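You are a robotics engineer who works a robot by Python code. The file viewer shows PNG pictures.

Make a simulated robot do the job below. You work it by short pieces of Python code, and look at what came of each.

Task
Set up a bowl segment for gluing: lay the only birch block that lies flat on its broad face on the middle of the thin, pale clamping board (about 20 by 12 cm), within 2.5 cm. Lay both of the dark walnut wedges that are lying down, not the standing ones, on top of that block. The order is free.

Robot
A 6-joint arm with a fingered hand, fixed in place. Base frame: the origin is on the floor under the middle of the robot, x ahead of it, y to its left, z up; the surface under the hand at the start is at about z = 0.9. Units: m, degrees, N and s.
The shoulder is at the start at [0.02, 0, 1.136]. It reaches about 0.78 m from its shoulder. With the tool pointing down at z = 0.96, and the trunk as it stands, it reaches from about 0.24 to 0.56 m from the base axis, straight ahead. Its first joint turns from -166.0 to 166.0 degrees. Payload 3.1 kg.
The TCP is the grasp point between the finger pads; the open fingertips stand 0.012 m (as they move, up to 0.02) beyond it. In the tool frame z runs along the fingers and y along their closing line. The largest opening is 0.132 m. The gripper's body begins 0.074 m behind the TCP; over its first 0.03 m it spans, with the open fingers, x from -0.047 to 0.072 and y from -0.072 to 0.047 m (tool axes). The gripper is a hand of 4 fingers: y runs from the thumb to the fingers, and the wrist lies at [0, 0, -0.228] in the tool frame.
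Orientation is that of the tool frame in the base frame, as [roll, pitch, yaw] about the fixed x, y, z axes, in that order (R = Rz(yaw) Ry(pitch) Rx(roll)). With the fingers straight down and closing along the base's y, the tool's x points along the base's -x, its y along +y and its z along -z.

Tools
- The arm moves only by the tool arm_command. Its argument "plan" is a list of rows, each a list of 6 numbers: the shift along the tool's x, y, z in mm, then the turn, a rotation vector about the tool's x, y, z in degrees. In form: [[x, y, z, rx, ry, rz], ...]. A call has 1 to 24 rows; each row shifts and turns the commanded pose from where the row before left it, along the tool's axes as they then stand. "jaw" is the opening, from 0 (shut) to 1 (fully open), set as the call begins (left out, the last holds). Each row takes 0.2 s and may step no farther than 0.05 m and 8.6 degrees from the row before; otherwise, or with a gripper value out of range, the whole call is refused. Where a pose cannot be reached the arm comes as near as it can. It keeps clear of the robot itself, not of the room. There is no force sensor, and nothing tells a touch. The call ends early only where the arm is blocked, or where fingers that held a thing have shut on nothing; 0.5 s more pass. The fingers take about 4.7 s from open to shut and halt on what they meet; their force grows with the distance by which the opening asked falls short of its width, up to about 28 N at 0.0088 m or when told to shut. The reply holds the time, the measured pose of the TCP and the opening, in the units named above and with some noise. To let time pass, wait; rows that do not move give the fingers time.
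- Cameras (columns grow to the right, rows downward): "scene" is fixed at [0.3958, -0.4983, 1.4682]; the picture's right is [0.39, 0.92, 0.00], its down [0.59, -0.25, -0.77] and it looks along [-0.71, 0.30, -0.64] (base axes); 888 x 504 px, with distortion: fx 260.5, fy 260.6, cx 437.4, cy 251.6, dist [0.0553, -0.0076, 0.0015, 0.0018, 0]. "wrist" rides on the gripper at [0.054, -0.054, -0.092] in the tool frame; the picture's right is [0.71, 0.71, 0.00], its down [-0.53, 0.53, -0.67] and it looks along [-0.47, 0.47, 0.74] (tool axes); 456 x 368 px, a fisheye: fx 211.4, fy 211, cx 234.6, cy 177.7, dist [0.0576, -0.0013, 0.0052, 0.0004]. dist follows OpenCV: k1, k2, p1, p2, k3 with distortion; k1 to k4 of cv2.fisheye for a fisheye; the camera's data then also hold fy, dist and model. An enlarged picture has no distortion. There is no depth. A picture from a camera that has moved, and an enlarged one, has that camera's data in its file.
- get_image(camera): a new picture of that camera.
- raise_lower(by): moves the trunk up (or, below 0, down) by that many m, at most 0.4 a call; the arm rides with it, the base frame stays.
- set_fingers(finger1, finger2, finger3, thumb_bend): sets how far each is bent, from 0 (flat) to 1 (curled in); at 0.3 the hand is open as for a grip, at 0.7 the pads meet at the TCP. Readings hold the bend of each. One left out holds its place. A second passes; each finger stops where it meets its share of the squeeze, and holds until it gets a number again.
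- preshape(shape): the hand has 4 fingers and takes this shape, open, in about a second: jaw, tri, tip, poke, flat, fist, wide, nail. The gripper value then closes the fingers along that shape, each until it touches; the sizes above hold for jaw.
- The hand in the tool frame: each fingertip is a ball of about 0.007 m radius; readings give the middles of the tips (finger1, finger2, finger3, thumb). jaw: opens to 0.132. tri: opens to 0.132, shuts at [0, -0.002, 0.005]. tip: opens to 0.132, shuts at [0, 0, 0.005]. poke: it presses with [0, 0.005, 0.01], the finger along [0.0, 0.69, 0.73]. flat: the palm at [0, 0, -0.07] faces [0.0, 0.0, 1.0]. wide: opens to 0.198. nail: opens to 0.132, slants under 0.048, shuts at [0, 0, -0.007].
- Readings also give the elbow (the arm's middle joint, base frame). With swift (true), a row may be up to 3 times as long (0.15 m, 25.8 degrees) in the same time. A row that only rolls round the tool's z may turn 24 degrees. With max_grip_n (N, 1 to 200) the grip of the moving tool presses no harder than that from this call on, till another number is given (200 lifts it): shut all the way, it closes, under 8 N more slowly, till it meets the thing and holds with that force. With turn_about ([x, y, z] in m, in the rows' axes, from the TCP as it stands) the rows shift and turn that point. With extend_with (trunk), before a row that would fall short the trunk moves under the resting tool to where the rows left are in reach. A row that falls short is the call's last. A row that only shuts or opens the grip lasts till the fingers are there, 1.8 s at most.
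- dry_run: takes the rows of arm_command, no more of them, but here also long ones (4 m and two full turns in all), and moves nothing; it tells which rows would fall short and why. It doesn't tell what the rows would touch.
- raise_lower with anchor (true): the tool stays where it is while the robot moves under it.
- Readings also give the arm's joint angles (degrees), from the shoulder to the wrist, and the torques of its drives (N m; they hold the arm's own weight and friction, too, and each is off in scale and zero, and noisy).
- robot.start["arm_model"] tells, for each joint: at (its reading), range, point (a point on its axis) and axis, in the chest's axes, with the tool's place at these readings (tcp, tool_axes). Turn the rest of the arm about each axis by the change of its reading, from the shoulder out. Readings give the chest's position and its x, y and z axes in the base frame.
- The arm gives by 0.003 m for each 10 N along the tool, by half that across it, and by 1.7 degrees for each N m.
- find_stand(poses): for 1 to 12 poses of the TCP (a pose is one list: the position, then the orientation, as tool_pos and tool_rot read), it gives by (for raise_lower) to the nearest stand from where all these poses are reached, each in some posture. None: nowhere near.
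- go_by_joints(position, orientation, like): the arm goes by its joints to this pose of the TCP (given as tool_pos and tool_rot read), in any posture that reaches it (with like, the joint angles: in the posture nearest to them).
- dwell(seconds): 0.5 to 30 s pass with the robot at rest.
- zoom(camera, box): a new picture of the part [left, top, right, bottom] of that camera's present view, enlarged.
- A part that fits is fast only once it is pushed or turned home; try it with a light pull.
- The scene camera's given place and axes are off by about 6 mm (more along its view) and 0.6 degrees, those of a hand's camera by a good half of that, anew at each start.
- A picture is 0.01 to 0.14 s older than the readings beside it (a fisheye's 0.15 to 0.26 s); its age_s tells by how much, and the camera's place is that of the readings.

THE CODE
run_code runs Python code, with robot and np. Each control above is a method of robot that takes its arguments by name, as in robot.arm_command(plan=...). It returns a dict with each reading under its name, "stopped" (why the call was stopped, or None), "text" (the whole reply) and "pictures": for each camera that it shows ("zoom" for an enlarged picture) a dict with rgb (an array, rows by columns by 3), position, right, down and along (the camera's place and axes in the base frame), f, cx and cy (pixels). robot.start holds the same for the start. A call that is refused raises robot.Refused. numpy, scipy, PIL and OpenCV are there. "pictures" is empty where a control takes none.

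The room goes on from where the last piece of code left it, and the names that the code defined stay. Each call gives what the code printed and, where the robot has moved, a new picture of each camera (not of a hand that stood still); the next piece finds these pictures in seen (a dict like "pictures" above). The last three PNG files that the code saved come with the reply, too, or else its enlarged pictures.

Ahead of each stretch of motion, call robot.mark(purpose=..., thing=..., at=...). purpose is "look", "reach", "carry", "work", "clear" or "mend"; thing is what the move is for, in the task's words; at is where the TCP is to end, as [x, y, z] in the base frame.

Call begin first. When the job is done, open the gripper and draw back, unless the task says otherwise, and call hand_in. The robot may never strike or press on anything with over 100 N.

Request:
begin()

```text
The code runs in /workdir/runs/start0.
t: 0.0
tool_pos: [0.1539, 0.3082, 1.1481]
tool_rot: [-179.9, 0.0, -180.0]
width: 0.1319
shape: jaw
bend: [0.3, 0.3, 0.3, 0.3]
fingertips: [[0.0715, -0.0008, 0.0053], [0.0004, 0.0715, 0.0051], [-0.0718, -0.0004, 0.0055], [0.0004, -0.0725, 0.0046]]
joint angles: [-66.5, 6.3, 0.0, 96.8, 0.0, 76.8, -23.5]
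joint torques: [-0.12, -6.39, -0.28, -4.45, -0.02, 0.03, 0.09]
elbow: [0.0436, 0.0579, 1.4063]
trunk travel left (down, up): [-0.261, 0.124]
chest position: [0.0009, 0.0009, 1.1353]
chest axes: [[1.0, 0.0004, -0.0004], [-0.0004, 1.0, -0.0014], [0.0004, 0.0014, 1.0]]
at 0 s; pictures: scene, wrist
```

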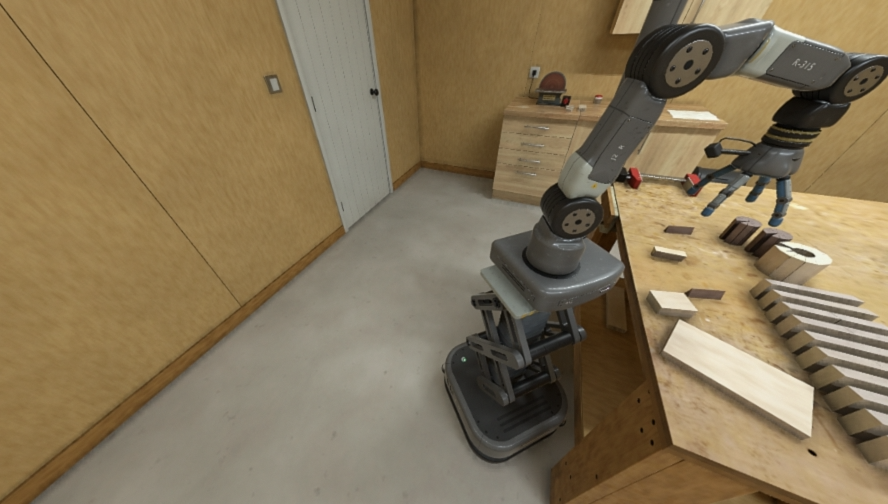

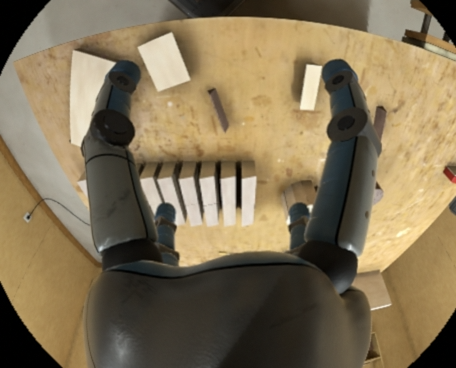

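```python
import json
s=robot.start
print(s.keys())
print(s['arm_model'])
for k,p in s['pictures'].items():
    print(k,{a:(b if a!='rgb' else b.shape) for a,b in p.items()})
z1=robot.zoom(camera='scene',box=[620,190,860,330])
z2=robot.zoom(camera='scene',box=[630,270,850,450])
print({a:(b if a!='rgb' else b.shape) for a,b in z1['pictures']['zoom'].items()})
```

```text
dict_keys(['stopped', 'text', 't', 'tool_pos', 'tool_rot', 'width', 'shape', 'bend', 'fingertips', 'joint angles', 'joint torques', 'elbow', 'trunk travel left (down, up)', 'chest position', 'chest axes', 'pictures', 'arm_model'])
{'at': [-66.48, 6.33, 0.0, 96.82, 0.01, 76.82, -23.53], 'range': [[-164.0, 164.0], [-84.0, 118.0], [0.0, 0.0], [2.0, 147.0], [-164.0, 164.0], [-115.0, 115.0], [-172.0, 172.0]], 'point': [[0.0196, -0.0014, -0.1504], [0.0196, -0.0016, 0.0007], [0.0231, 0.0066, 0.0826], [0.0449, 0.0564, 0.2701], [0.0815, 0.1406, 0.2833], [0.153, 0.3048, 0.2417], [0.153, 0.305, 0.1717]], 'axis': [[0.0004, 0.0014, -1.0], [-0.9169, 0.3991, 0.0002], [0.0, 0.0, 0.0], [-0.9169, 0.3991, 0.0002], [0.3887, 0.8932, -0.2261], [-0.9169, 0.3991, 0.0004], [0.0004, 0.0019, -1.0]], 'slides': [False, False, False, False, False, False, False], 'tcp': [0.1531, 0.3053, 0.0138], 'tool_axes': [[-1.0, 0.0, -0.0004], [0.0, 1.0, 0.0019], [0.0004, 0.0019, -1.0]]}
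scene {'position': array([ 0.3958, -0.4983,  1.4682]), 'right': array([0.3873, 0.9219, 0.    ]), 'down': array([ 0.5925, -0.2489, -0.7662]), 'along': array([-0.7064,  0.2968, -0.6426]), 'f': 260.5, 'cx': 437.4, 'cy': 251.6, 'fy': 260.6, 'dist': array([ 0.0553, -0.0076,  0.0015,  0.0018,  0.    ]), 'model': 'radial', 'age_s': 0.123, 'rgb': (504, 888, 3)}
wrist {'position': array([0.0992, 0.255 , 1.2392]), 'right': array([-0.7071,  0.707 , -0.0024]), 'down': array([0.5254, 0.5277, 0.6674]), 'along': array([ 0.4732,  0.4708, -0.7446]), 'f': 211.4, 'cx': 234.6, 'cy': 177.7, 'fy': 211.0, 'dist': array([ 0.0576, -0.0013,  0.0052,  0.0004]), 'model': 'fisheye', 'age_s': 0.17, 'rgb': (368, 456, 3)}
{'position': array([ 0.3958, -0.4983,  1.4682]), 'right': array([0.3873, 0.9219, 0.    ]), 'down': array([ 0.5925, -0.2489, -0.7662]), 'along': array([-0.7064,  0.2968, -0.6426]), 'f': 967.3, 'cx': -602.3, 'cy': 223.1, 'age_s': 0.123, 'rgb': (505, 888, 3)}
at 0 s; pictures: 002_zoom.png, 003_zoom.png
```

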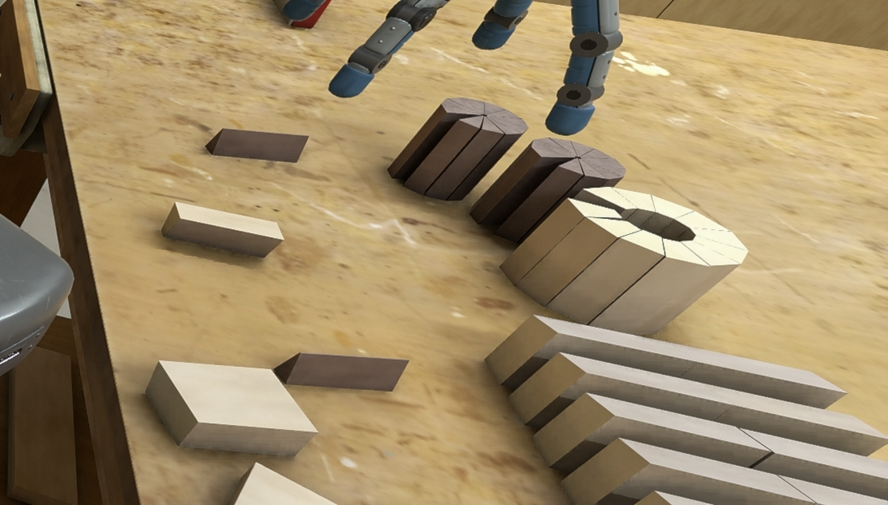

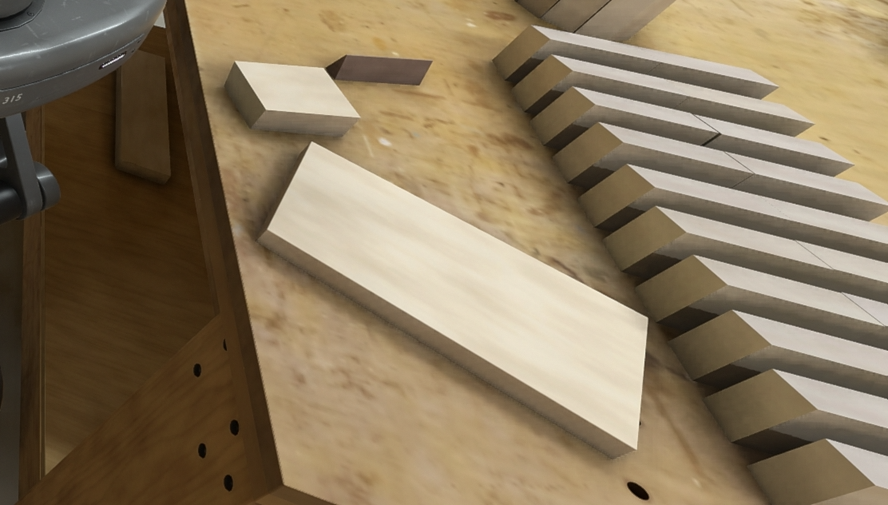

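```python
import cv2
from PIL import Image
from scipy.spatial.transform import Rotation as Rot
def ray(p,u,v):
    if 'dist' in p and p.get('model') is not None:
        K=np.array([[p['f'],0,p['cx']],[0,p['fy'],p['cy']],[0,0,1.]])
        pt=np.array([[[u,v]]],float)
        if p['model']=='fisheye':
            x,y=cv2.fisheye.undistortPoints(pt,K,np.array(p['dist'],float))[0,0]
        else:
            x,y=cv2.undistortPointsIter(pt,K,np.array(p['dist'],float),None,None,(3,100,1e-9))[0,0]
    else:
        x=(u-p['cx'])/p['f']; y=(v-p['cy'])/p.get('fy',p['f'])
    d=x*np.array(p['right'])+y*np.array(p['down'])+np.array(p['along'])
    return np.array(p['position']),d/np.linalg.norm(d)
def onz(p,u,v,z):
    o,d=ray(p,u,v); return o+d*(z-o[2])/d[2]
def proj(p,X):
    X=np.atleast_2d(X)-np.array(p['position'])
    c=np.stack([X@p['right'],X@p['down'],X@p['along']],1)
    if 'dist' in p and p.get('model') is not None:
        K=np.array([[p['f'],0,p['cx']],[0,p['fy'],p['cy']],[0,0,1.]])
        if p['model']=='fisheye':
            return cv2.fisheye.projectPoints(c[None].astype(float),np.zeros(3),np.zeros(3),K,np.array(p['dist'],float))[0][0]
        return cv2.projectPoints(c.astype(float),np.zeros(3),np.zeros(3),K,np.array(p['dist'],float))[0][:,0]
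    return np.stack([p['cx']+p['f']*c[:,0]/c[:,2],p['cy']+p.get('fy',p['f'])*c[:,1]/c[:,2]],1)
def tri(*obs):
    A=np.zeros((3,3));b=np.zeros(3);rs=[]
    for p,u,v in obs:
        o,d=ray(p,u,v);M=np.eye(3)-np.outer(d,d);A+=M;b+=M@o;rs.append((o,M))
    X=np.linalg.solve(A,b)
    return X,[float(np.linalg.norm(M@(X-o))) for o,M in rs]
np.set_printoptions(precision=4,suppress=True)
def Z(cam,box): return robot.zoom(camera=cam,box=box)['pictures']['zoom']
Z1=z1['pictures']['zoom'];Z2=z2['pictures']['zoom']
W1=Z('wrist',[120,20,260,140])
W2=Z('wrist',[280,50,420,170])
W3=Z('wrist',[40,25,200,175])
for w in (W1,W2,W3): print({a:(b if a!='rgb' else b.shape) for a,b in w.items()})
```

```text
{'position': array([0.0992, 0.255 , 1.2392]), 'right': array([-0.7071,  0.707 , -0.0024]), 'down': array([0.5254, 0.5277, 0.6674]), 'along': array([ 0.4732,  0.4708, -0.7446]), 'f': 532.3, 'cx': 379.7, 'cy': 537.8, 'age_s': 0.17, 'rgb': (456, 456, 3)}
{'position': array([0.0992, 0.255 , 1.2392]), 'right': array([-0.7071,  0.707 , -0.0024]), 'down': array([0.5254, 0.5277, 0.6674]), 'along': array([ 0.4732,  0.4708, -0.7446]), 'f': 425.0, 'cx': -92.8, 'cy': 424.9, 'age_s': 0.17, 'rgb': (456, 456, 3)}
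{'position': array([0.0992, 0.255 , 1.2392]), 'right': array([-0.7071,  0.707 , -0.0024]), 'down': array([0.5254, 0.5277, 0.6674]), 'along': array([ 0.4732,  0.4708, -0.7446]), 'f': 341.1, 'cx': 512.1, 'cy': 431.4, 'age_s': 0.17, 'rgb': (456, 456, 3)}
at 0 s; pictures: 004_zoom.png, 005_zoom.png, 006_zoom.png
```

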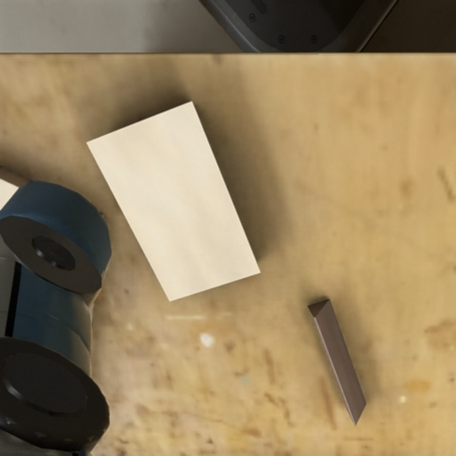

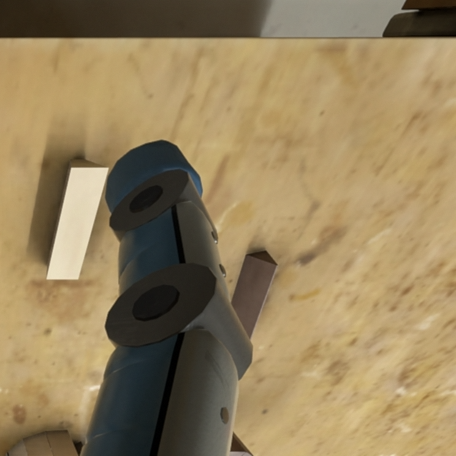

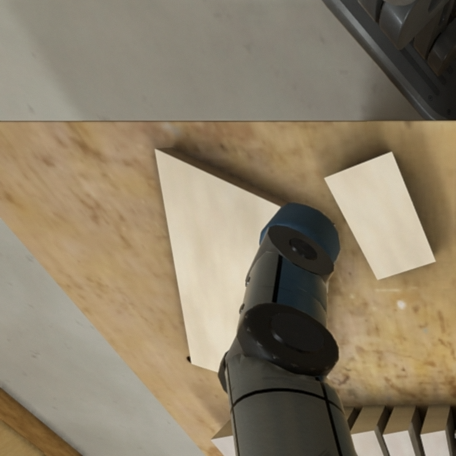

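```python
S1=Z('scene',[640,275,740,330])
S2=Z('scene',[635,215,725,270])
```

```text
at 0 s; pictures: 007_zoom.png, 008_zoom.png
```

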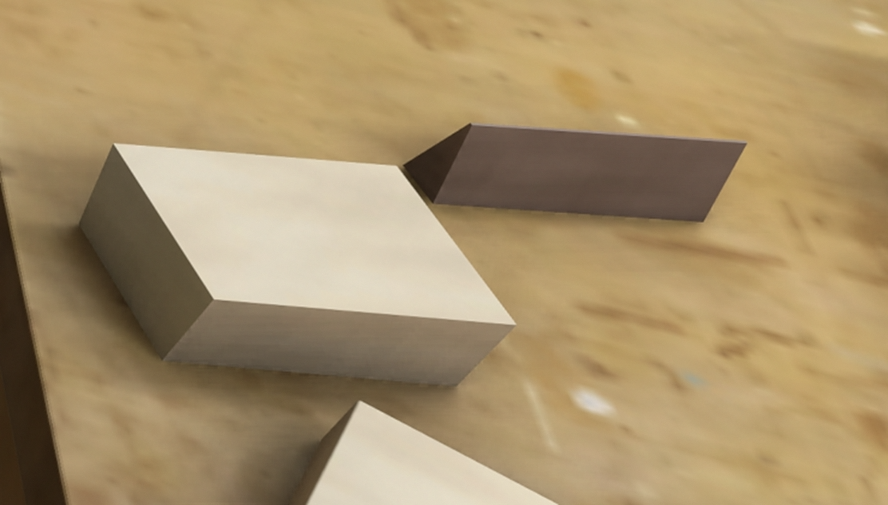

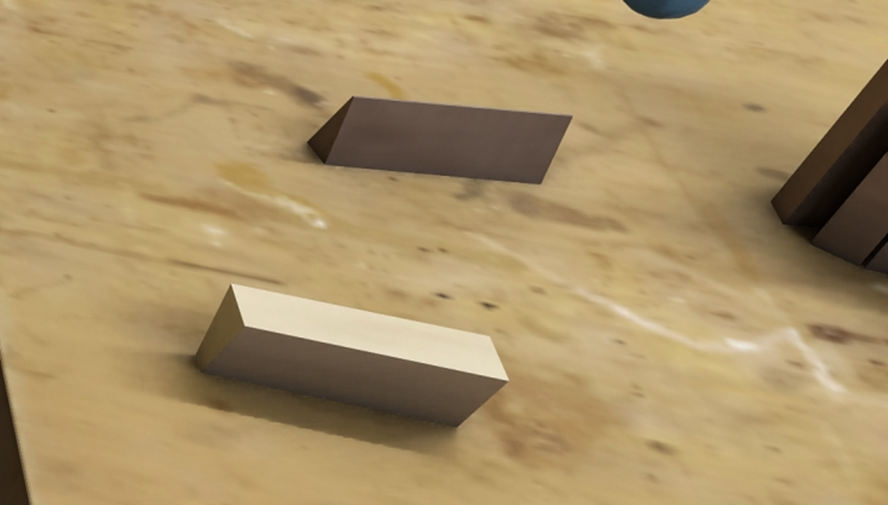

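```python
print('block top')
blk=[]
for a,b in [((114,144),(192,101)),((400,166),(260,272)),((516,324),(170,301)),((214,299),(87,143))]:
    X,e=tri((S1,*a),(W1,*b));blk.append(X);print(X,np.round(e,4))
blk=np.array(blk)
print([np.linalg.norm(blk[i]-blk[(i+1)%4]) for i in range(4)],blk.mean(0))
print('wedge A')
for a,b in [((471,124),(315,318)),((746,142),(356,425)),((403,165),(329,298)),((435,203),(307,305))]:
    X,e=tri((S1,*a),(W1,*b));print(X,np.round(e,4))
print('wedge B')
for a,b in [((353,97),(277,265)),((326,164),(249,253)),((307,144),(265,250))]:
    X,e=tri((S2,*a),(W2,*b));print(X,np.round(e,4))
print('narrow')
for a,b in [((232,284),(108,168)),((245,326),(71,167)),((508,380),(47,279)),((490,336),(79,279))]:
    X,e=tri((S2,*a),(W2,*b));print(X,np.round(e,4))
print('board')
for a,b in [((267,229),(155,149)),((637,449),(191,362))]:
    X,e=tri((Z2,*a),(W3,*b));print(X,np.round(e,4))
for z in (0.9,0.91,0.92):
    b=np.array([onz(Z2,*a,z) for a in [(312,142),(648,318),(637,449),(267,229)]])
    print(z,b,b.mean(0),[np.linalg.norm(b[i]-b[(i+1)%4]) for i in range(4)])
```

```text
block top
[0.1689 0.205  0.9325] [0.0005 0.0005]
[0.2061 0.2696 0.9339] [0.0022 0.0022]
[0.2546 0.2434 0.9318] [0.0023 0.0023]
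[0.2177 0.1784 0.9311] [0.001 0.001]
[np.float64(0.07461555207317457), np.float64(0.05515742699698222), np.float64(0.0747766209431425), np.float64(0.05555898705593706)] [0.2118 0.2241 0.9323]
wedge A
[0.2036 0.306  0.9336] [0.002 0.002]
[0.2384 0.3702 0.9335] [0.0036 0.0036]
[0.1973 0.3084 0.908 ] [0.0019 0.0019]
[0.2103 0.302  0.9076] [0.0024 0.0024]
wedge B
[0.0006 0.5113 0.9508] [0.0004 0.0004]
[0.0039 0.5124 0.9227] [0.0006 0.0006]
[-0.0058  0.517   0.9237] [0.0005 0.0005]
narrow
[0.0524 0.3809 0.941 ] [0.0005 0.0005]
[0.0684 0.365  0.9399] [0. 0.]
[0.1192 0.4164 0.9398] [0.0017 0.0017]
[0.1029 0.4321 0.9409] [0.0018 0.0018]
board
[0.2927 0.0807 0.9191] [0.001 0.001]
[0.4825 0.1456 0.9183] [0.0044 0.0044]
0.9 [[0.2485 0.2208 0.9   ]
 [0.4469 0.291  0.9   ]
 [0.4888 0.1723 0.9   ]
 [0.29   0.1017 0.9   ]] [0.3685 0.1964 0.9   ] [np.float64(0.21041665872229892), np.float64(0.12589793294152138), np.float64(0.21094423602920542), np.float64(0.1261826897323632)]
0.91 [[0.2511 0.2082 0.91  ]
 [0.446  0.2771 0.91  ]
 [0.4872 0.1605 0.91  ]
 [0.2919 0.0911 0.91  ]] [0.369  0.1842 0.91  ] [np.float64(0.20671344403165653), np.float64(0.12368220022519749), np.float64(0.20723173627508354), np.float64(0.1239619454568905)]
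0.92 [[0.2537 0.1955 0.92  ]
 [0.4451 0.2632 0.92  ]
 [0.4855 0.1487 0.92  ]
 [0.2937 0.0805 0.92  ]] [0.3695 0.172  0.92  ] [np.float64(0.20301022934101415), np.float64(0.12146646750887374), np.float64(0.2035192365209616), np.float64(0.12174120118141771)]
at 0 s; pictures: none, as the robot has not moved
```

```python
H1=Z('scene',[670,120,830,235])
S3=Z('scene',[730,230,888,400])
W4=Z('wrist',[120,130,340,260])
```

```text
at 0 s; pictures: 009_zoom.png, 010_zoom.png, 011_zoom.png
```

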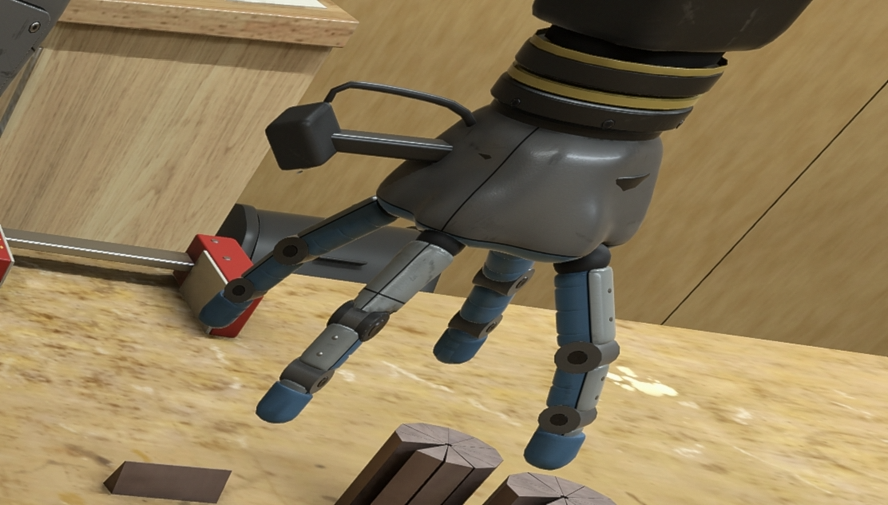

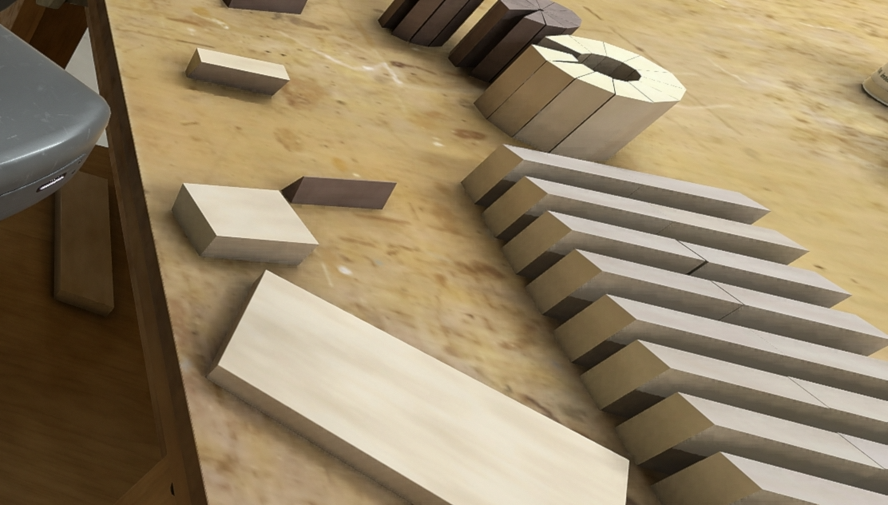

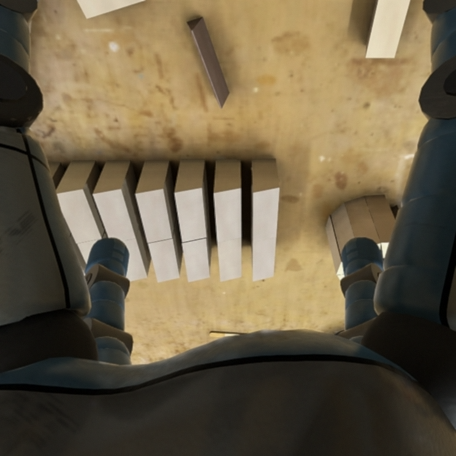

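```python
from scipy.optimize import least_squares
def Rt(r): return Rot.from_euler('xyz',r,degrees=True).as_matrix()
def camadj(p,d):
    # d: shift (cam axes, m), rotvec (cam axes, rad)
    q=dict(p);C=np.stack([p['right'],p['down'],p['along']],1)
    q['position']=np.array(p['position'])+C@d[:3]
    C2=C@Rot.from_rotvec(d[3:]).as_matrix()
    q['right'],q['down'],q['along']=C2.T
    return q
def pt(o,lx,ly,z):
    c,s_=np.cos(o[2]),np.sin(o[2]);return np.array([o[0]+c*lx-s_*ly,o[1]+s_*lx+c*ly,z])
P0=dict(sc=np.zeros(6),wc=np.zeros(6),zt=np.array([0.905]),
 blk=np.array([0.212,0.224,np.radians(60.5)]),bd=np.array([0.075,0.055,0.025]),
 A=np.array([0.221,0.338,np.radians(61.5)]),B=np.array([0.015,0.56,np.radians(65)]),wd=np.array([0.074,0.015,0.026]),
 brd=np.array([0.369,0.175,np.radians(19.5)]),rd=np.array([0.2,0.12,0.012]),
 nar=np.array([0.086,0.4,np.radians(45)]),nd=np.array([0.073,0.022,0.028]))
def model(P,name,sx,sy,top):
    zt=P['zt'][0]
    if name in('A','B'):
        d=P['wd'];return pt(P[name],sx*d[0]/2,sy*d[1]/2,zt+top*d[2])
    d=P[{'blk':'bd','brd':'rd','nar':'nd'}[name]]
    return pt(P[name],sx*d[0]/2,sy*d[1]/2,zt+top*d[2])
OBS=[]
def add(p,cam,name,lst,sig=1.0):
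    for k,uv in lst: OBS.append((p,cam,name,k,np.array(uv,float),sig))
add(S1,'sc','blk',[((-1,1,1),(114,144)),((1,1,1),(400,166)),((1,-1,1),(516,324)),((-1,-1,1),(214,299)),((-1,1,0),(79,225)),((-1,-1,0),(164,359)),((1,-1,0),(457,385))],1.5)
add(W1,'wc','blk',[((-1,1,1),(192,101)),((1,1,1),(260,272)),((1,-1,1),(170,301)),((-1,-1,1),(87,143))])
add(S1,'sc','A',[((-1,0,1),(471,124)),((1,0,1),(746,142)),((-1,1,0),(403,165)),((-1,-1,0),(435,203)),((1,-1,0),(704,221))],1.5)
add(W1,'wc','A',[((-1,0,1),(315,318)),((1,0,1),(356,425)),((-1,1,0),(329,298)),((-1,-1,0),(307,305)),((1,1,0),(366,403))])
add(S2,'sc','B',[((-1,0,1),(353,97)),((1,0,1),(572,115)),((-1,1,0),(307,144)),((-1,-1,0),(326,164)),((1,-1,0),(541,183))],1.5)
add(W2,'wc','B',[((-1,0,1),(277,265)),((-1,-1,0),(249,253)),((-1,1,0),(265,250))],1.5)
add(S2,'sc','nar',[((-1,1,1),(232,284)),((-1,-1,1),(245,326)),((1,-1,1),(508,380)),((1,1,1),(490,336))],1.5)
add(W2,'wc','nar',[((-1,1,1),(108,168)),((-1,-1,1),(71,167)),((1,-1,1),(47,279)),((1,1,1),(79,279))])
add(Z2,'sc','brd',[((-1,1,1),(312,142)),((1,1,1),(648,318)),((1,-1,1),(637,449)),((-1,-1,1),(267,229)),((-1,-1,0),(258,240)),((1,-1,0),(613,459))],1.2)
add(S1,'sc','brd',[((-1,1,1),(359,401))],1.5)
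add(W3,'wc','brd',[((-1,-1,1),(155,149)),((1,-1,1),(191,362))])
R0=Rt(s['tool_rot']);T0=np.array(s['tool_pos'])
tips=np.array(s['fingertips'])@R0.T+T0
print(proj(H1,tips))
FIX=[]
def fit(P0,verbose=True):
    keys=list(P0);sz=[len(P0[k]) for k in keys]
    def un(x):
        P={};i=0
        for k,n in zip(keys,sz): P[k]=x[i:i+n];i+=n
        return P
    def res(x):
        P=un(x);r=[]
        for p,cam,name,k,uv,sig in OBS:
            d=P['sc'] if cam=='sc' else P['wc']+(P[cam] if cam!='wc' else 0)
            r+=list((proj(camadj(p,d),model(P,name,*k))[0]-uv)/sig)
        for p,cam,X,uv,sig in FIX:
            r+=list((proj(camadj(p,P[cam]),X)[0]-uv)/sig)
        r+=list(P['sc']/np.array([.005,.005,.009,.008,.008,.008]))
        r+=list(P['wc']/np.array([.003,.003,.005,.005,.005,.005]))
        for k in keys:
            if k.startswith('v_'): r+=list(P[k]/np.array([.0007]*3+[.002]*3))
        return np.array(r)
    o=least_squares(res,np.concatenate([P0[k] for k in keys]),x_scale=0.01)
    P=un(o.x);sd=un(np.sqrt(np.diag(np.linalg.pinv(o.jac.T@o.jac))))
    if verbose:
        for k in keys: print(k,P[k],'+-',sd[k])
        print('rms',np.sqrt(np.mean(o.fun**2)),'max',np.abs(o.fun).max(),np.abs(o.fun).argmax()//2)
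    return P,o
P,o=fit(P0)
print(proj(camadj(H1,P['sc']),tips))
```

```text
[[214.8575 333.4732]
 [440.5608 367.4113]
 [529.4551 468.7432]
 [271.4674 422.7607]]
sc [ 0.0006  0.0023  0.0005 -0.0001 -0.0063  0.0107] +- [0.0045 0.0039 0.0061 0.0023 0.0034 0.0033]
wc [ 0.0004  0.0002 -0.0021 -0.0008  0.0041  0.0041] +- [0.003  0.0028 0.0041 0.004  0.0036 0.0036]
zt [0.8923] +- [0.0049]
blk [0.2129 0.2229 1.0595] +- [0.0034 0.0035 0.0051]
bd [0.0766 0.0552 0.0282] +- [0.0007 0.0006 0.0004]
A [0.2222 0.3412 1.0746] +- [0.0036 0.004  0.0066]
B [0.0067 0.5758 0.9969] +- [0.004  0.0058 0.0111]
wd [0.0753 0.0148 0.0269] +- [0.0007 0.0004 0.0004]
brd [0.3694 0.1669 0.3355] +- [0.0041 0.0034 0.0047]
rd [0.203  0.1216 0.0175] +- [0.0019 0.0015 0.0007]
nar [0.0816 0.4097 0.7846] +- [0.0035 0.0045 0.0081]
nd [0.0751 0.0244 0.0279] +- [0.0008 0.0006 0.0007]
rms 1.299838302724116 max 8.526143944537125 4
[[226.0078 315.5002]
 [455.1814 346.7582]
 [546.5318 447.2988]
 [284.2711 404.198 ]]
at 0 s; pictures: none, as the robot has not moved
```

```python
P0=dict(P);P0['bb']=np.array([0.0,0.0,0.0])
def model(P,name,sx,sy,top):
    zt=P['zt'][0]
    if name in('A','B'):
        d=P['wd'];return pt(P[name],sx*d[0]/2,sy*d[1]/2,zt+top*d[2])
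    d=P[{'blk':'bd','brd':'rd','nar':'nd'}[name]]
    if name=='blk':
        bb=P['bb']
        return pt(P[name],sx*d[0]/2,sy*d[1]/2+(1-top)*(bb[0] if sy>0 else bb[1]),zt+top*(d[2]+sy*bb[2]))
    return pt(P[name],sx*d[0]/2,sy*d[1]/2,zt+top*d[2])
FIX=[(H1,'sc',tips[i],np.array(uv,float),5.0) for i,uv in enumerate([(216,312),(452,346),(549,449),(278,405)])]
P,o=fit(P0)
print(proj(camadj(H1,P['sc']),tips))
W5=Z('wrist',[130,25,200,100])
S4=Z('scene',[642,283,702,323])
```

```text
sc [ 0.0033  0.0055  0.0071 -0.0012 -0.0011  0.0041] +- [0.0042 0.0027 0.0049 0.0023 0.0033 0.0032]
wc [ 0.0001  0.0025 -0.0025 -0.0026  0.0008  0.0046] +- [0.0029 0.0016 0.0022 0.0037 0.0035 0.0036]
zt [0.8963] +- [0.0032]
blk [0.2145 0.2236 1.0572] +- [0.0014 0.003  0.0049]
bd [0.0766 0.0563 0.0271] +- [0.0006 0.0006 0.0004]
A [0.2241 0.3413 1.0783] +- [0.0014 0.0036 0.0064]
B [0.01   0.5749 1.0066] +- [0.0026 0.0051 0.0109]
wd [0.0751 0.0147 0.0264] +- [0.0007 0.0004 0.0004]
brd [0.3702 0.1671 0.3366] +- [0.0019 0.0031 0.0045]
rd [0.2011 0.1202 0.0175] +- [0.0017 0.0014 0.0007]
nar [0.0843 0.4101 0.7875] +- [0.0018 0.0039 0.008 ]
nd [0.0749 0.0243 0.0267] +- [0.0007 0.0006 0.0007]
bb [-0.0072  0.0001  0.0002] +- [0.0006 0.0004 0.0002]
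rms 0.5618638455110407 max 2.109827196525771 41
[[222.6859 314.4722]
 [451.8926 347.2926]
 [543.5788 448.0478]
 [281.1125 403.1854]]
at 0 s; pictures: 012_zoom.png, 013_zoom.png
```

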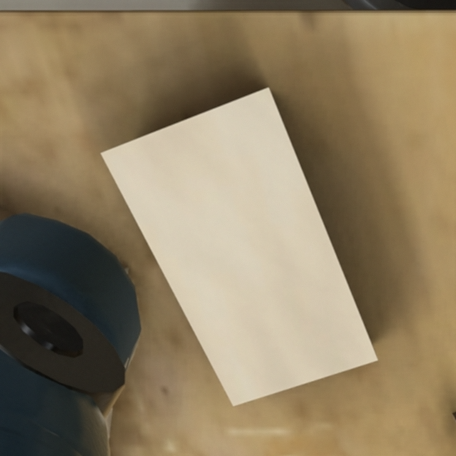

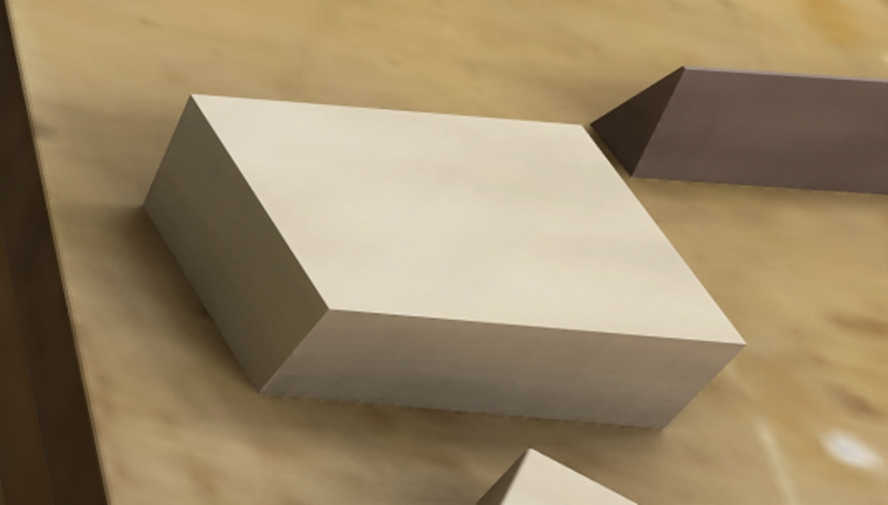

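```python
zt=P['zt'][0]
c=camadj(Z1,P['sc'])
print('ring1 base',[onz(c,*a,zt) for a in [(388,171),(405,185),(425,197),(460,200)]],'top c',onz(c,484,116,zt+.075))
print('ring2 base',[onz(c,*a,zt) for a in [(470,214),(495,233),(517,242)]],'top c',onz(c,578,157,zt+.075))
print('ring3 base',[onz(c,*a,zt) for a in [(500,267),(516,287),(546,306)]],'top c',onz(c,657,224,zt+.075))
print('row',[onz(c,*a,zt) for a in [(485,360),(509,396),(533,435),(562,482)]])
g=robot.get_image(camera='wrist');print(g['text']);print(g.keys())
def Rdown(yaw_close,tilt_y=0,tilt_x=0):
    # closing line (tool y) at base heading yaw_close, then tilts about tool y, x
    R=Rot.from_euler('z',yaw_close-90,degrees=True).as_matrix()@np.diag([-1.,1,-1])
    return R@Rot.from_euler('x',tilt_x,degrees=True).as_matrix()@Rot.from_euler('y',tilt_y,degrees=True).as_matrix()
def eul(R): return Rot.from_matrix(R).as_euler('xyz',degrees=True)
for ty,tx in [(0,0),(10,0),(12,0),(14,0),(16,0),(18,0),(10,-2),(12,-2),(10,-3),(8,-4)]:
    R=Rdown(57.7,ty,tx);tip=np.array([0.010,0.575,zt+0.012]);T=tip-R[:,2]*0.012
    w=T-0.228*R[:,2]
    r=robot.find_stand(poses=[list(map(float,[*T,*eul(R)]))])
    print(ty,tx,R[:,2],np.linalg.norm(w-[0.0205,-0.0005,1.136]).round(4),r['text'])
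```

```text
ring1 base [array([0.0797, 0.6684, 0.8963]), array([0.0994, 0.6588, 0.8963]), array([0.1178, 0.6555, 0.8963]), array([0.1331, 0.68  , 0.8963])] top c [0.1051 0.6824 0.9713]
ring2 base [array([0.1487, 0.6648, 0.8963]), array([0.173 , 0.6542, 0.8963]), array([0.1876, 0.6575, 0.8963])] top c [0.1725 0.6821 0.9713]
ring3 base [array([0.2006, 0.6055, 0.8963]), array([0.2201, 0.5886, 0.8963]), array([0.2425, 0.5842, 0.8963])] top c [0.2455 0.6289 0.9713]
row [array([0.2574, 0.4698, 0.8963]), array([0.2852, 0.4443, 0.8963]), array([0.3125, 0.4174, 0.8963]), array([0.3428, 0.3877, 0.8963])]
taken
dict_keys(['stopped', 'text', 'taken', 'pictures'])
0 0 [ 0.  0. -1.] 0.5757 by: None
10 0 [-0.1468  0.0928 -0.9848] 0.5539 by: None
12 0 [-0.1757  0.1111 -0.9781] 0.5498 by: None
14 0 [-0.2045  0.1293 -0.9703] 0.5459 by: None
16 0 [-0.233   0.1473 -0.9613] 0.5421 by: None
18 0 [-0.2612  0.1651 -0.9511] 0.5384 by: None
10 -2 [-0.1284  0.1218 -0.9842] 0.5467 by: None
12 -2 [-0.1575  0.14   -0.9776] 0.5426 by: None
10 -3 [-0.1192  0.1364 -0.9835] 0.5431 by: None
8 -4 [-0.0807  0.1328 -0.9879] 0.5438 by: None
at 0 s; pictures: scene, wrist
```

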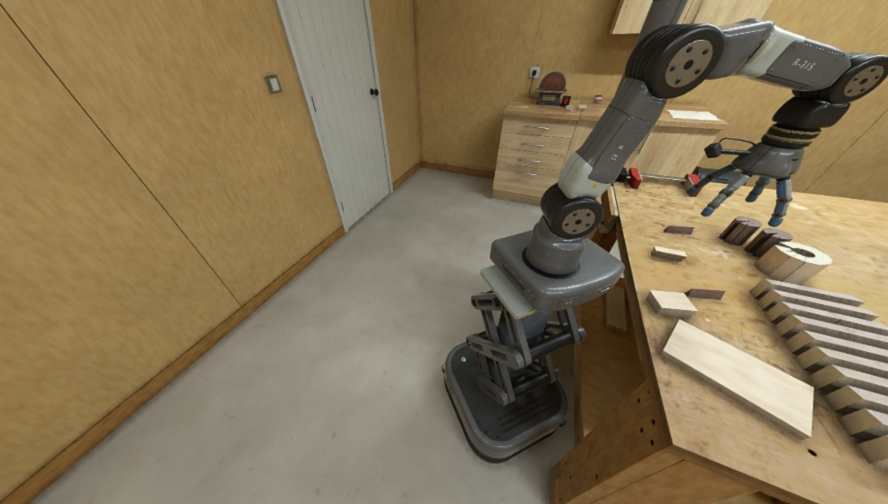

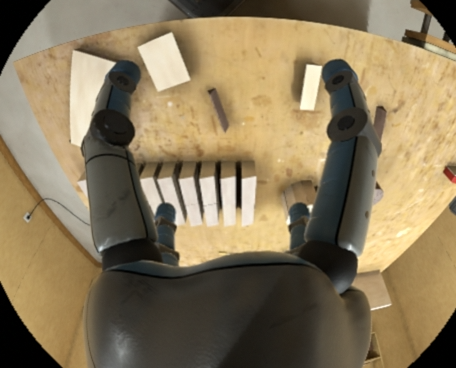

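```python
am=s['arm_model'];pp=np.array(am['point'])
print('links',np.linalg.norm(pp[3]-pp[1]),np.linalg.norm(pp[5]-pp[3]),np.degrees(np.arccos((pp[3]-pp[1])@(pp[5]-pp[3])/np.linalg.norm(pp[3]-pp[1])/np.linalg.norm(pp[5]-pp[3]))))
def row(Ta,Ra,Tb,Rb):
    return [float(v) for v in [*(Ra.T@(Tb-Ta)*1000),*Rot.from_matrix(Ra.T@Rb).as_rotvec(degrees=True)]]
for ty,tx in [(0,0),(14,0),(18,0),(22,0),(26,0),(30,0),(14,-4),(18,-4),(0,-10),(0,-12),(0,-15),(0,-18),(0,-22)]:
    R=Rdown(57.7,ty,tx);tip=np.array([0.010,0.575,zt+0.012]);T=tip-R[:,2]*0.012
    w=T-0.228*R[:,2]
    r=robot.find_stand(poses=[list(map(float,[*T,*eul(R)]))])
    d=robot.dry_run(plan=[row(T0,R0,T,R)])
    print(ty,tx,np.linalg.norm(w-[0.0205,-0.0005,1.136]).round(4),r['text'],'|',d['text'])
```

```text
links 0.2767317292975275 0.27238709587643833 82.7664547136647
0 0 0.5757 by: None | would fall short: row 1 (row 1: the arm is stretched; short by 0.035 m and 3.0 degrees; no clear posture reaches the last pose from here; it does with the tool turned by [29.0, 7.0, 0.0] degrees about the base axes; with extend_with the robot looks for a place from which the rows are in reach)
fingertips at the last pose, as now bent (base frame): [[-0.051, 0.613, 0.917], [0.048, 0.635, 0.917], [0.07, 0.536, 0.917], [-0.029, 0.513, 0.917]]
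14 0 0.5459 by: None | every row is in reach
fingertips at the last pose, as now bent (base frame): [[-0.048, 0.611, 0.934], [0.05, 0.634, 0.916], [0.07, 0.536, 0.899], [-0.028, 0.512, 0.916]]
18 0 0.5384 by: None | every row is in reach
fingertips at the last pose, as now bent (base frame): [[-0.046, 0.61, 0.939], [0.05, 0.634, 0.916], [0.069, 0.537, 0.894], [-0.028, 0.512, 0.916]]
22 0 0.5315 by: None | every row is in reach
fingertips at the last pose, as now bent (base frame): [[-0.045, 0.609, 0.943], [0.05, 0.634, 0.916], [0.068, 0.538, 0.889], [-0.027, 0.511, 0.916]]
26 0 0.5253 by: None | every row is in reach
fingertips at the last pose, as now bent (base frame): [[-0.043, 0.607, 0.948], [0.051, 0.634, 0.916], [0.067, 0.538, 0.884], [-0.027, 0.511, 0.916]]
30 0 0.5198 by: 0.0 | every row is in reach
fingertips at the last pose, as now bent (base frame): [[-0.04, 0.606, 0.952], [0.051, 0.634, 0.916], [0.065, 0.539, 0.88], [-0.026, 0.511, 0.916]]
14 -4 0.5316 by: None | every row is in reach
fingertips at the last pose, as now bent (base frame): [[-0.049, 0.61, 0.934], [0.049, 0.634, 0.922], [0.07, 0.537, 0.899], [-0.028, 0.512, 0.911]]
18 -4 0.5242 by: None | every row is in reach
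fingertips at the last pose, as now bent (base frame): [[-0.048, 0.608, 0.939], [0.05, 0.634, 0.921], [0.07, 0.538, 0.894], [-0.028, 0.511, 0.911]]
0 -10 0.5413 by: None | every row is in reach
fingertips at the last pose, as now bent (base frame): [[-0.052, 0.612, 0.917], [0.047, 0.633, 0.929], [0.07, 0.535, 0.916], [-0.029, 0.513, 0.904]]
0 -12 0.5347 by: None | every row is in reach
fingertips at the last pose, as now bent (base frame): [[-0.052, 0.612, 0.917], [0.046, 0.633, 0.932], [0.07, 0.535, 0.916], [-0.029, 0.513, 0.901]]
0 -15 0.5248 by: None | every row is in reach
fingertips at the last pose, as now bent (base frame): [[-0.052, 0.612, 0.916], [0.046, 0.632, 0.935], [0.069, 0.535, 0.916], [-0.029, 0.513, 0.897]]
0 -18 0.5153 by: 0.0 | every row is in reach
fingertips at the last pose, as now bent (base frame): [[-0.052, 0.611, 0.916], [0.045, 0.631, 0.939], [0.069, 0.534, 0.916], [-0.029, 0.514, 0.894]]
0 -22 0.503 by: 0.0 | every row is in reach
fingertips at the last pose, as now bent (base frame): [[-0.053, 0.611, 0.916], [0.044, 0.629, 0.943], [0.069, 0.534, 0.916], [-0.028, 0.515, 0.889]]
at 0 s; pictures: scene, wrist
```

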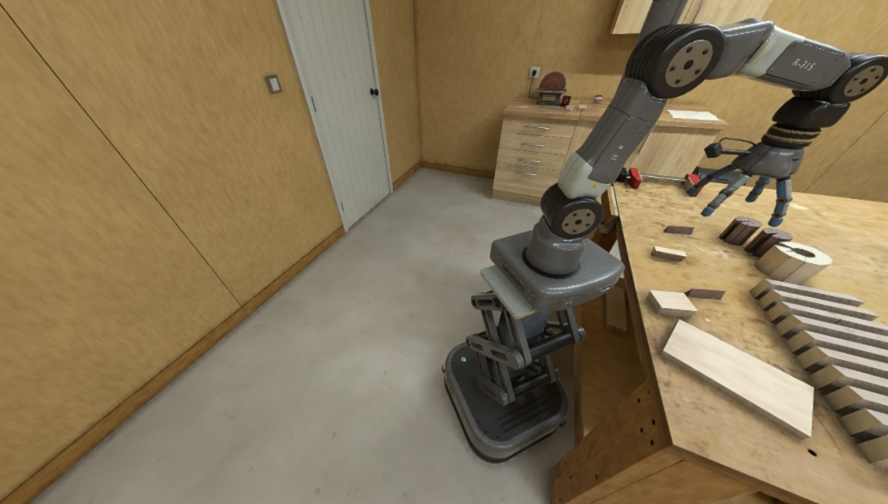

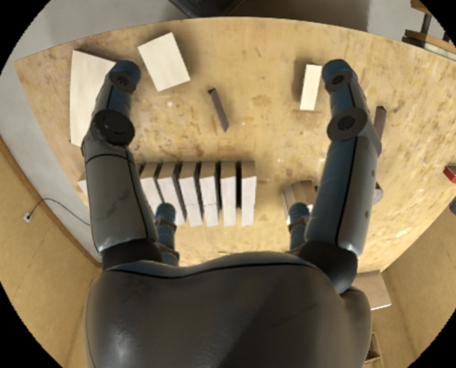

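```python
from scipy.spatial.transform import Slerp
from scipy.ndimage import gaussian_filter1d
CT=T0.copy();CR=np.diag([-1.,1,-1]);LOG=[]
def path(wps,R1,vmax=0.04,rmax=7.0,rnd=0.02,rs=(0.0,1.0),nmin=2):
    pts=[CT]+[np.array(w,float) for w in wps]
    L=np.r_[0,np.cumsum([np.linalg.norm(b-a) for a,b in zip(pts,pts[1:])])]
    u=np.linspace(0,L[-1],600);Q=np.stack([np.interp(u,L,np.array(pts)[:,i]) for i in range(3)],1)
    if len(wps)>1:
        ext=np.r_[2*Q[0]-Q[:0:-1],Q,2*Q[-1]-Q[-2::-1]]
        Q=gaussian_filter1d(ext,rnd/L[-1]*600,axis=0)[599:1199]
    S=np.r_[0,np.cumsum(np.linalg.norm(np.diff(Q,axis=0),axis=1))]
    sl=Slerp([0,1],Rot.from_matrix([CR,R1]))
    for n in range(nmin,25):
        t=(np.arange(n)+.5)/n;v=np.minimum(1,np.minimum(t,1-t)/0.28+0.12);f=np.cumsum(v)/v.sum()
        Ts=np.stack([np.interp(f*S[-1],S,Q[:,i]) for i in range(3)],1)
        g=np.clip((f-rs[0])/(rs[1]-rs[0]),0,1);Rs=sl(g).as_matrix()
        rows=[row(a,b,c_,d) for a,b,c_,d in zip([CT,*Ts[:-1]],[CR,*Rs[:-1]],Ts,Rs)]
        A=np.array(rows)
        if np.linalg.norm(A[:,:3],axis=1).max()<=vmax*1000 and np.linalg.norm(A[:,3:],axis=1).max()<=rmax: break
    return rows,Ts,Rs
def report(r):
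    LOG.append((CT.copy(),CR.copy(),r))
    R=Rt(r['tool_rot']);T=np.array(r['tool_pos'])
    print('stopped',r['stopped'],'t',r['t'],'pos',T,'err mm',((T-CT)*1000).round(1),'rot err',Rot.from_matrix(R@CR.T).as_rotvec(degrees=True).round(2),'w',r['width'],'bend',r['bend'])
    print(' tips tool',r['fingertips']);print(' tips base',(np.array(r['fingertips'])@R.T+T).round(4).tolist());print(' q',r['joint angles'],'tq',r['joint torques'],'chest',r['chest position'])
def move(wps,R1=None,cmd={},**kw):
    global CT,CR
    R1=CR if R1 is None else R1
    rows,Ts,Rs=path(wps,R1,**kw)
    d=robot.dry_run(plan=rows)
    if not d['text'].startswith('every row'): print('NOT RUN',d['text']);return None
    r=robot.arm_command(plan=rows,**cmd);CT,CR=Ts[-1],Rs[-1];print(len(rows),'rows');report(r);return r
tgt=pt(P['blk'],0,-0.0017,zt+0.085)
robot.mark(purpose='reach',thing='birch block lying flat',at=[float(tgt[0]),float(tgt[1]),float(zt+0.03)])
r=robot.preshape(shape='tip');report(r)
r=move([tgt+[0,0,0.04],tgt],Rdown(np.degrees(P['blk'][2])),cmd=dict(jaw=0.76))
```

```text
stopped None t 0.9 pos [0.1541 0.3083 1.1481] err mm [0.2 0.1 0. ] rot err [-0.1 -0.   0. ] w 0.132 bend [0.07, 0.3, 0.07, 0.23]
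 tips tool [[0.094, -0.0009, -0.0079], [0.0004, 0.0715, 0.0051], [-0.0934, 0.0002, -0.0078], [0.0004, -0.0725, 0.0046]]
 tips base [[0.0601, 0.3074, 1.156], [0.1537, 0.3798, 1.1429], [0.2475, 0.3085, 1.1559], [0.1537, 0.2358, 1.1436]]
 q [-66.5, 6.4, 0.0, 96.7, 0.0, 76.9, -23.5] tq [-0.26, -6.33, -0.2, -4.38, -0.03, 0.01, 0.09] chest [0.0009, 0.0009, 1.1353]
7 rows
stopped None t 3.5 pos [0.2162 0.2223 0.9799] err mm [ 0.3 -0.5 -1.4] rot err [-0.17  0.1  -0.17] w 0.1004 bend [0.11, 0.4, 0.06, 0.4]
 tips tool [[0.09, -0.0007, -0.0036], [0.0005, 0.057, 0.0048], [-0.0954, -0.0001, -0.0074], [-0.0003, -0.0565, 0.0051]]
 tips base [[0.1376, 0.2662, 0.9835], [0.2439, 0.2721, 0.9749], [0.2991, 0.1751, 0.9873], [0.1885, 0.173, 0.975]]
 q [-48.5, 13.5, 0.0, 126.7, 0.0, 40.0, -12.0] tq [-0.08, -6.5, -0.16, -3.26, -0.02, 0.03, 0.09] chest [0.001, 0.0007, 1.1353]
at 3 s; pictures: scene, wrist
```

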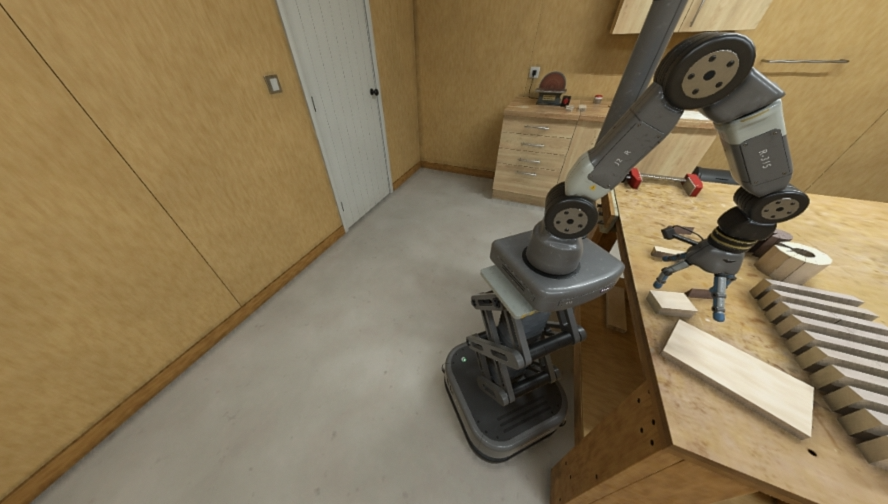

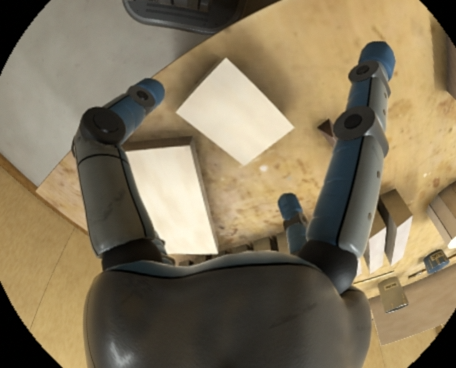

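```python
V1=Z('wrist',[165,45,345,180])
V1b=Z('wrist',[110,125,250,265])
H2=Z('scene',[640,240,750,335])
print({a:(b if a!='rgb' else b.shape) for a,b in V1.items()})
for nm,ks in [('blk',[(-1,1,1),(1,1,1),(1,-1,1),(-1,-1,1)]),('A',[(-1,0,1),(-1,1,0),(-1,-1,0)])]:
    print(nm,[proj(camadj(V1,P['wc']),model(P,nm,*k))[0].round(1) for k in ks])
print([proj(camadj(V1b,P['wc']),model(P,'brd',*k))[0].round(1) for k in [(-1,1,1),(-1,1,0),(1,1,1),(1,1,0)]])
```

```text
{'position': array([0.1423, 0.2027, 1.0725]), 'right': array([-0.2672,  0.9637, -0.0025]), 'down': array([0.7189, 0.201 , 0.6654]), 'along': array([ 0.6417,  0.176 , -0.7465]), 'f': 444.4, 'cx': 170.2, 'cy': 397.3, 'age_s': 0.182, 'rgb': (456, 456, 3)}
blk [array([148.1, 125.4]), array([296.6, 289.7]), array([188.8, 371.8]), array([ 41.1, 253.9])]
A [array([386. , 305.9]), array([379.5, 263.2]), array([349.1, 285.9])]
[array([279.9,  76. ]), array([288.2,  47.8]), array([358.9, 387.2]), array([360.8, 358.1])]
at 3 s; pictures: 057_zoom.png, 058_zoom.png, 059_zoom.png
```

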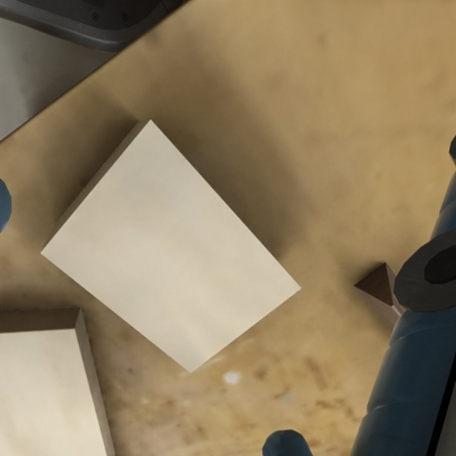

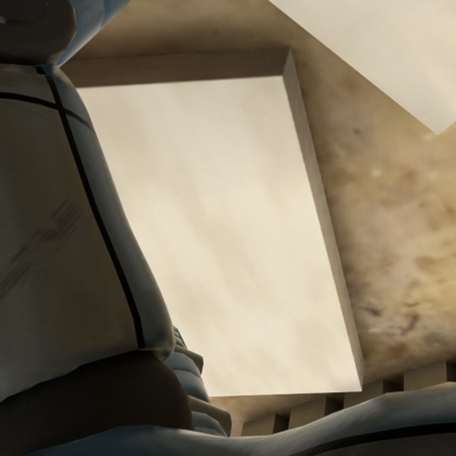

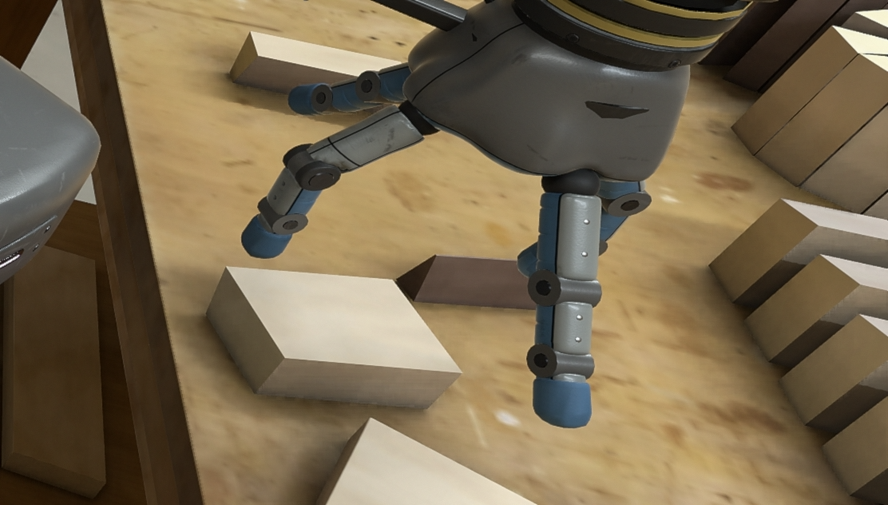

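```python
# start views get their own small pose noise
OBS=[(p,('v_0' if cam=='wc' else cam),n,k,uv,sg) for p,cam,n,k,uv,sg in OBS]
P0=dict(P);P0['v_0']=np.zeros(6);P0['v_1']=np.zeros(6)
add(V1,'v_1','blk',[((-1,1,1),(151,120)),((1,1,1),(301,289)),((1,-1,1),(190,373)),((-1,-1,1),(40,253))])
add(V1,'v_1','A',[((-1,1,0),(385,262)),((-1,-1,0),(355,286)),((-1,0,1),(393,306))],1.5)
add(V1b,'v_1','brd',[((-1,1,1),(282,76)),((-1,1,0),(291,47)),((1,1,1),(361,391))])
print(V1['position'],V1b['position'],V1['along'],V1b['along'])
tp=np.array(r['fingertips'])@Rt(r['tool_rot']).T+np.array(r['tool_pos'])
print(proj(camadj(H2,P['sc']),tp))
P,o=fit(P0)
print(proj(camadj(H2,P['sc']),tp))
```

```text
[0.1423 0.2027 1.0725] [0.1423 0.2027 1.0725] [ 0.6417  0.176  -0.7465] [ 0.6417  0.176  -0.7465]
[[309.5605 101.748 ]
 [541.0818 257.029 ]
 [561.6485 402.9853]
 [272.4281 237.1124]]
sc [ 0.0075  0.0032  0.0125 -0.0018 -0.0001  0.0057] +- [0.0034 0.0024 0.0039 0.0021 0.0033 0.0031]
wc [ 0.001   0.0025 -0.     -0.0009 -0.0009  0.0048] +- [0.002  0.0013 0.0016 0.0028 0.0032 0.0034]
zt [0.8978] +- [0.0023]
blk [0.2136 0.2248 1.0541] +- [0.0011 0.002  0.0044]
bd [0.076  0.0561 0.027 ] +- [0.0005 0.0004 0.0004]
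A [0.2234 0.3416 1.0753] +- [0.0012 0.0023 0.0062]
B [0.0114 0.5735 1.0043] +- [0.002  0.0031 0.0109]
wd [0.0745 0.0146 0.0262] +- [0.0005 0.0004 0.0003]
brd [0.3681 0.1688 0.3348] +- [0.0017 0.0022 0.0042]
rd [0.1999 0.1199 0.0173] +- [0.0012 0.0008 0.0004]
nar [0.0848 0.4099 0.7854] +- [0.0014 0.0024 0.008 ]
nd [0.0743 0.0241 0.0265] +- [0.0006 0.0005 0.0007]
bb [-0.0072  0.0002  0.0001] +- [0.0006 0.0004 0.0002]
v_0 [ 0.      0.0002 -0.0006 -0.0003  0.0002  0.0008] +- [0.0006 0.0007 0.0006 0.0018 0.0018 0.0017]
v_1 [ 0.     -0.0001  0.0006  0.0001 -0.0003 -0.    ] +- [0.0006 0.0007 0.0006 0.0018 0.0018 0.0017]
rms 0.5438971017937261 max 2.1146773350093895 41
[[307.7361 103.9815]
 [540.9849 260.5202]
 [562.2174 408.562 ]
 [270.5877 240.8513]]
at 3 s; pictures: none, as the robot has not moved
```

```python
zt=P['zt'][0]
G=pt(P['blk'],0,-0.0017,0.9225)
robot.mark(purpose='reach',thing='birch block lying flat',at=G.tolist())
r=move([G],Rdown(np.degrees(P['blk'][2])),vmax=0.02)
r=robot.arm_command(plan=[[0]*6],jaw=0.0,max_grip_n=14);report(r);print(r['text'])
H3=Z('scene',[635,255,745,345])
```

```text
4 rows
stopped None t 4.6 pos [0.2143 0.2237 0.9233] err mm [-0.8 -0.2  0.8] rot err [-0.26  0.15  0.  ] w 0.1004 bend [0.08, 0.4, 0.06, 0.4]
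 tips tool [[0.0929, -0.0003, -0.0077], [0.0005, 0.057, 0.0048], [-0.0954, -0.0001, -0.0074], [-0.0003, -0.0565, 0.0051]]
 tips base [[0.1334, 0.2694, 0.931], [0.242, 0.2735, 0.9182], [0.2972, 0.1765, 0.9307], [0.1866, 0.1744, 0.9185]]
 q [-48.7, 23.2, 0.0, 129.0, 0.0, 27.9, -11.8] tq [-0.34, -7.87, -0.16, -2.37, 0.0, -0.09, 0.08] chest [0.0012, 0.0009, 1.1353]
stopped None t 7.5 pos [0.2143 0.2239 0.9235] err mm [-0.8 -0.   1. ] rot err [-0.17  0.1   0.  ] w 0.0671 bend [0.16, 0.55, 0.15, 0.44]
 tips tool [[0.087, 0.0, -0.0018], [0.0, 0.0318, 0.0051], [-0.0867, -0.0001, -0.0021], [0.0004, -0.0512, 0.0052]]
 tips base [[0.1387, 0.2669, 0.9253], [0.23, 0.2515, 0.9183], [0.2896, 0.181, 0.9256], [0.1887, 0.1796, 0.9185]]
 q [-48.7, 23.2, 0.0, 129.0, 0.0, 27.9, -11.8] tq [-0.23, -7.47, -0.02, -2.8, -0.02, 0.03, 0.08] chest [0.0012, 0.0009, 1.1353]
t: 7.5
tool_pos: [0.2143, 0.2239, 0.9235]
tool_rot: [-179.8, 0.0, 150.4]
width: 0.0671
shape: tip
bend: [0.16, 0.55, 0.15, 0.44]
fingertips: [[0.087, 0.0, -0.0018], [0.0, 0.0318, 0.0051], [-0.0867, -0.0001, -0.0021], [0.0004, -0.0512, 0.0052]]
joint angles: [-48.7, 23.2, 0.0, 129.0, 0.0, 27.9, -11.8]
joint torques: [-0.23, -7.47, -0.02, -2.8, -0.02, 0.03, 0.08]
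elbow: [0.1105, 0.1059, 1.375]
joints allow a turn about the tool's z of: [100.0, -50.0]
trunk travel left (down, up): [-0.261, 0.124]
chest position: [0.0012, 0.0009, 1.1353]
chest axes: [[1.0, 0.0, -0.0007], [0.0, 1.0, -0.0014], [0.0007, 0.0014, 1.0]]
at 8 s; pictures: scene, wrist, 063_zoom.png
```

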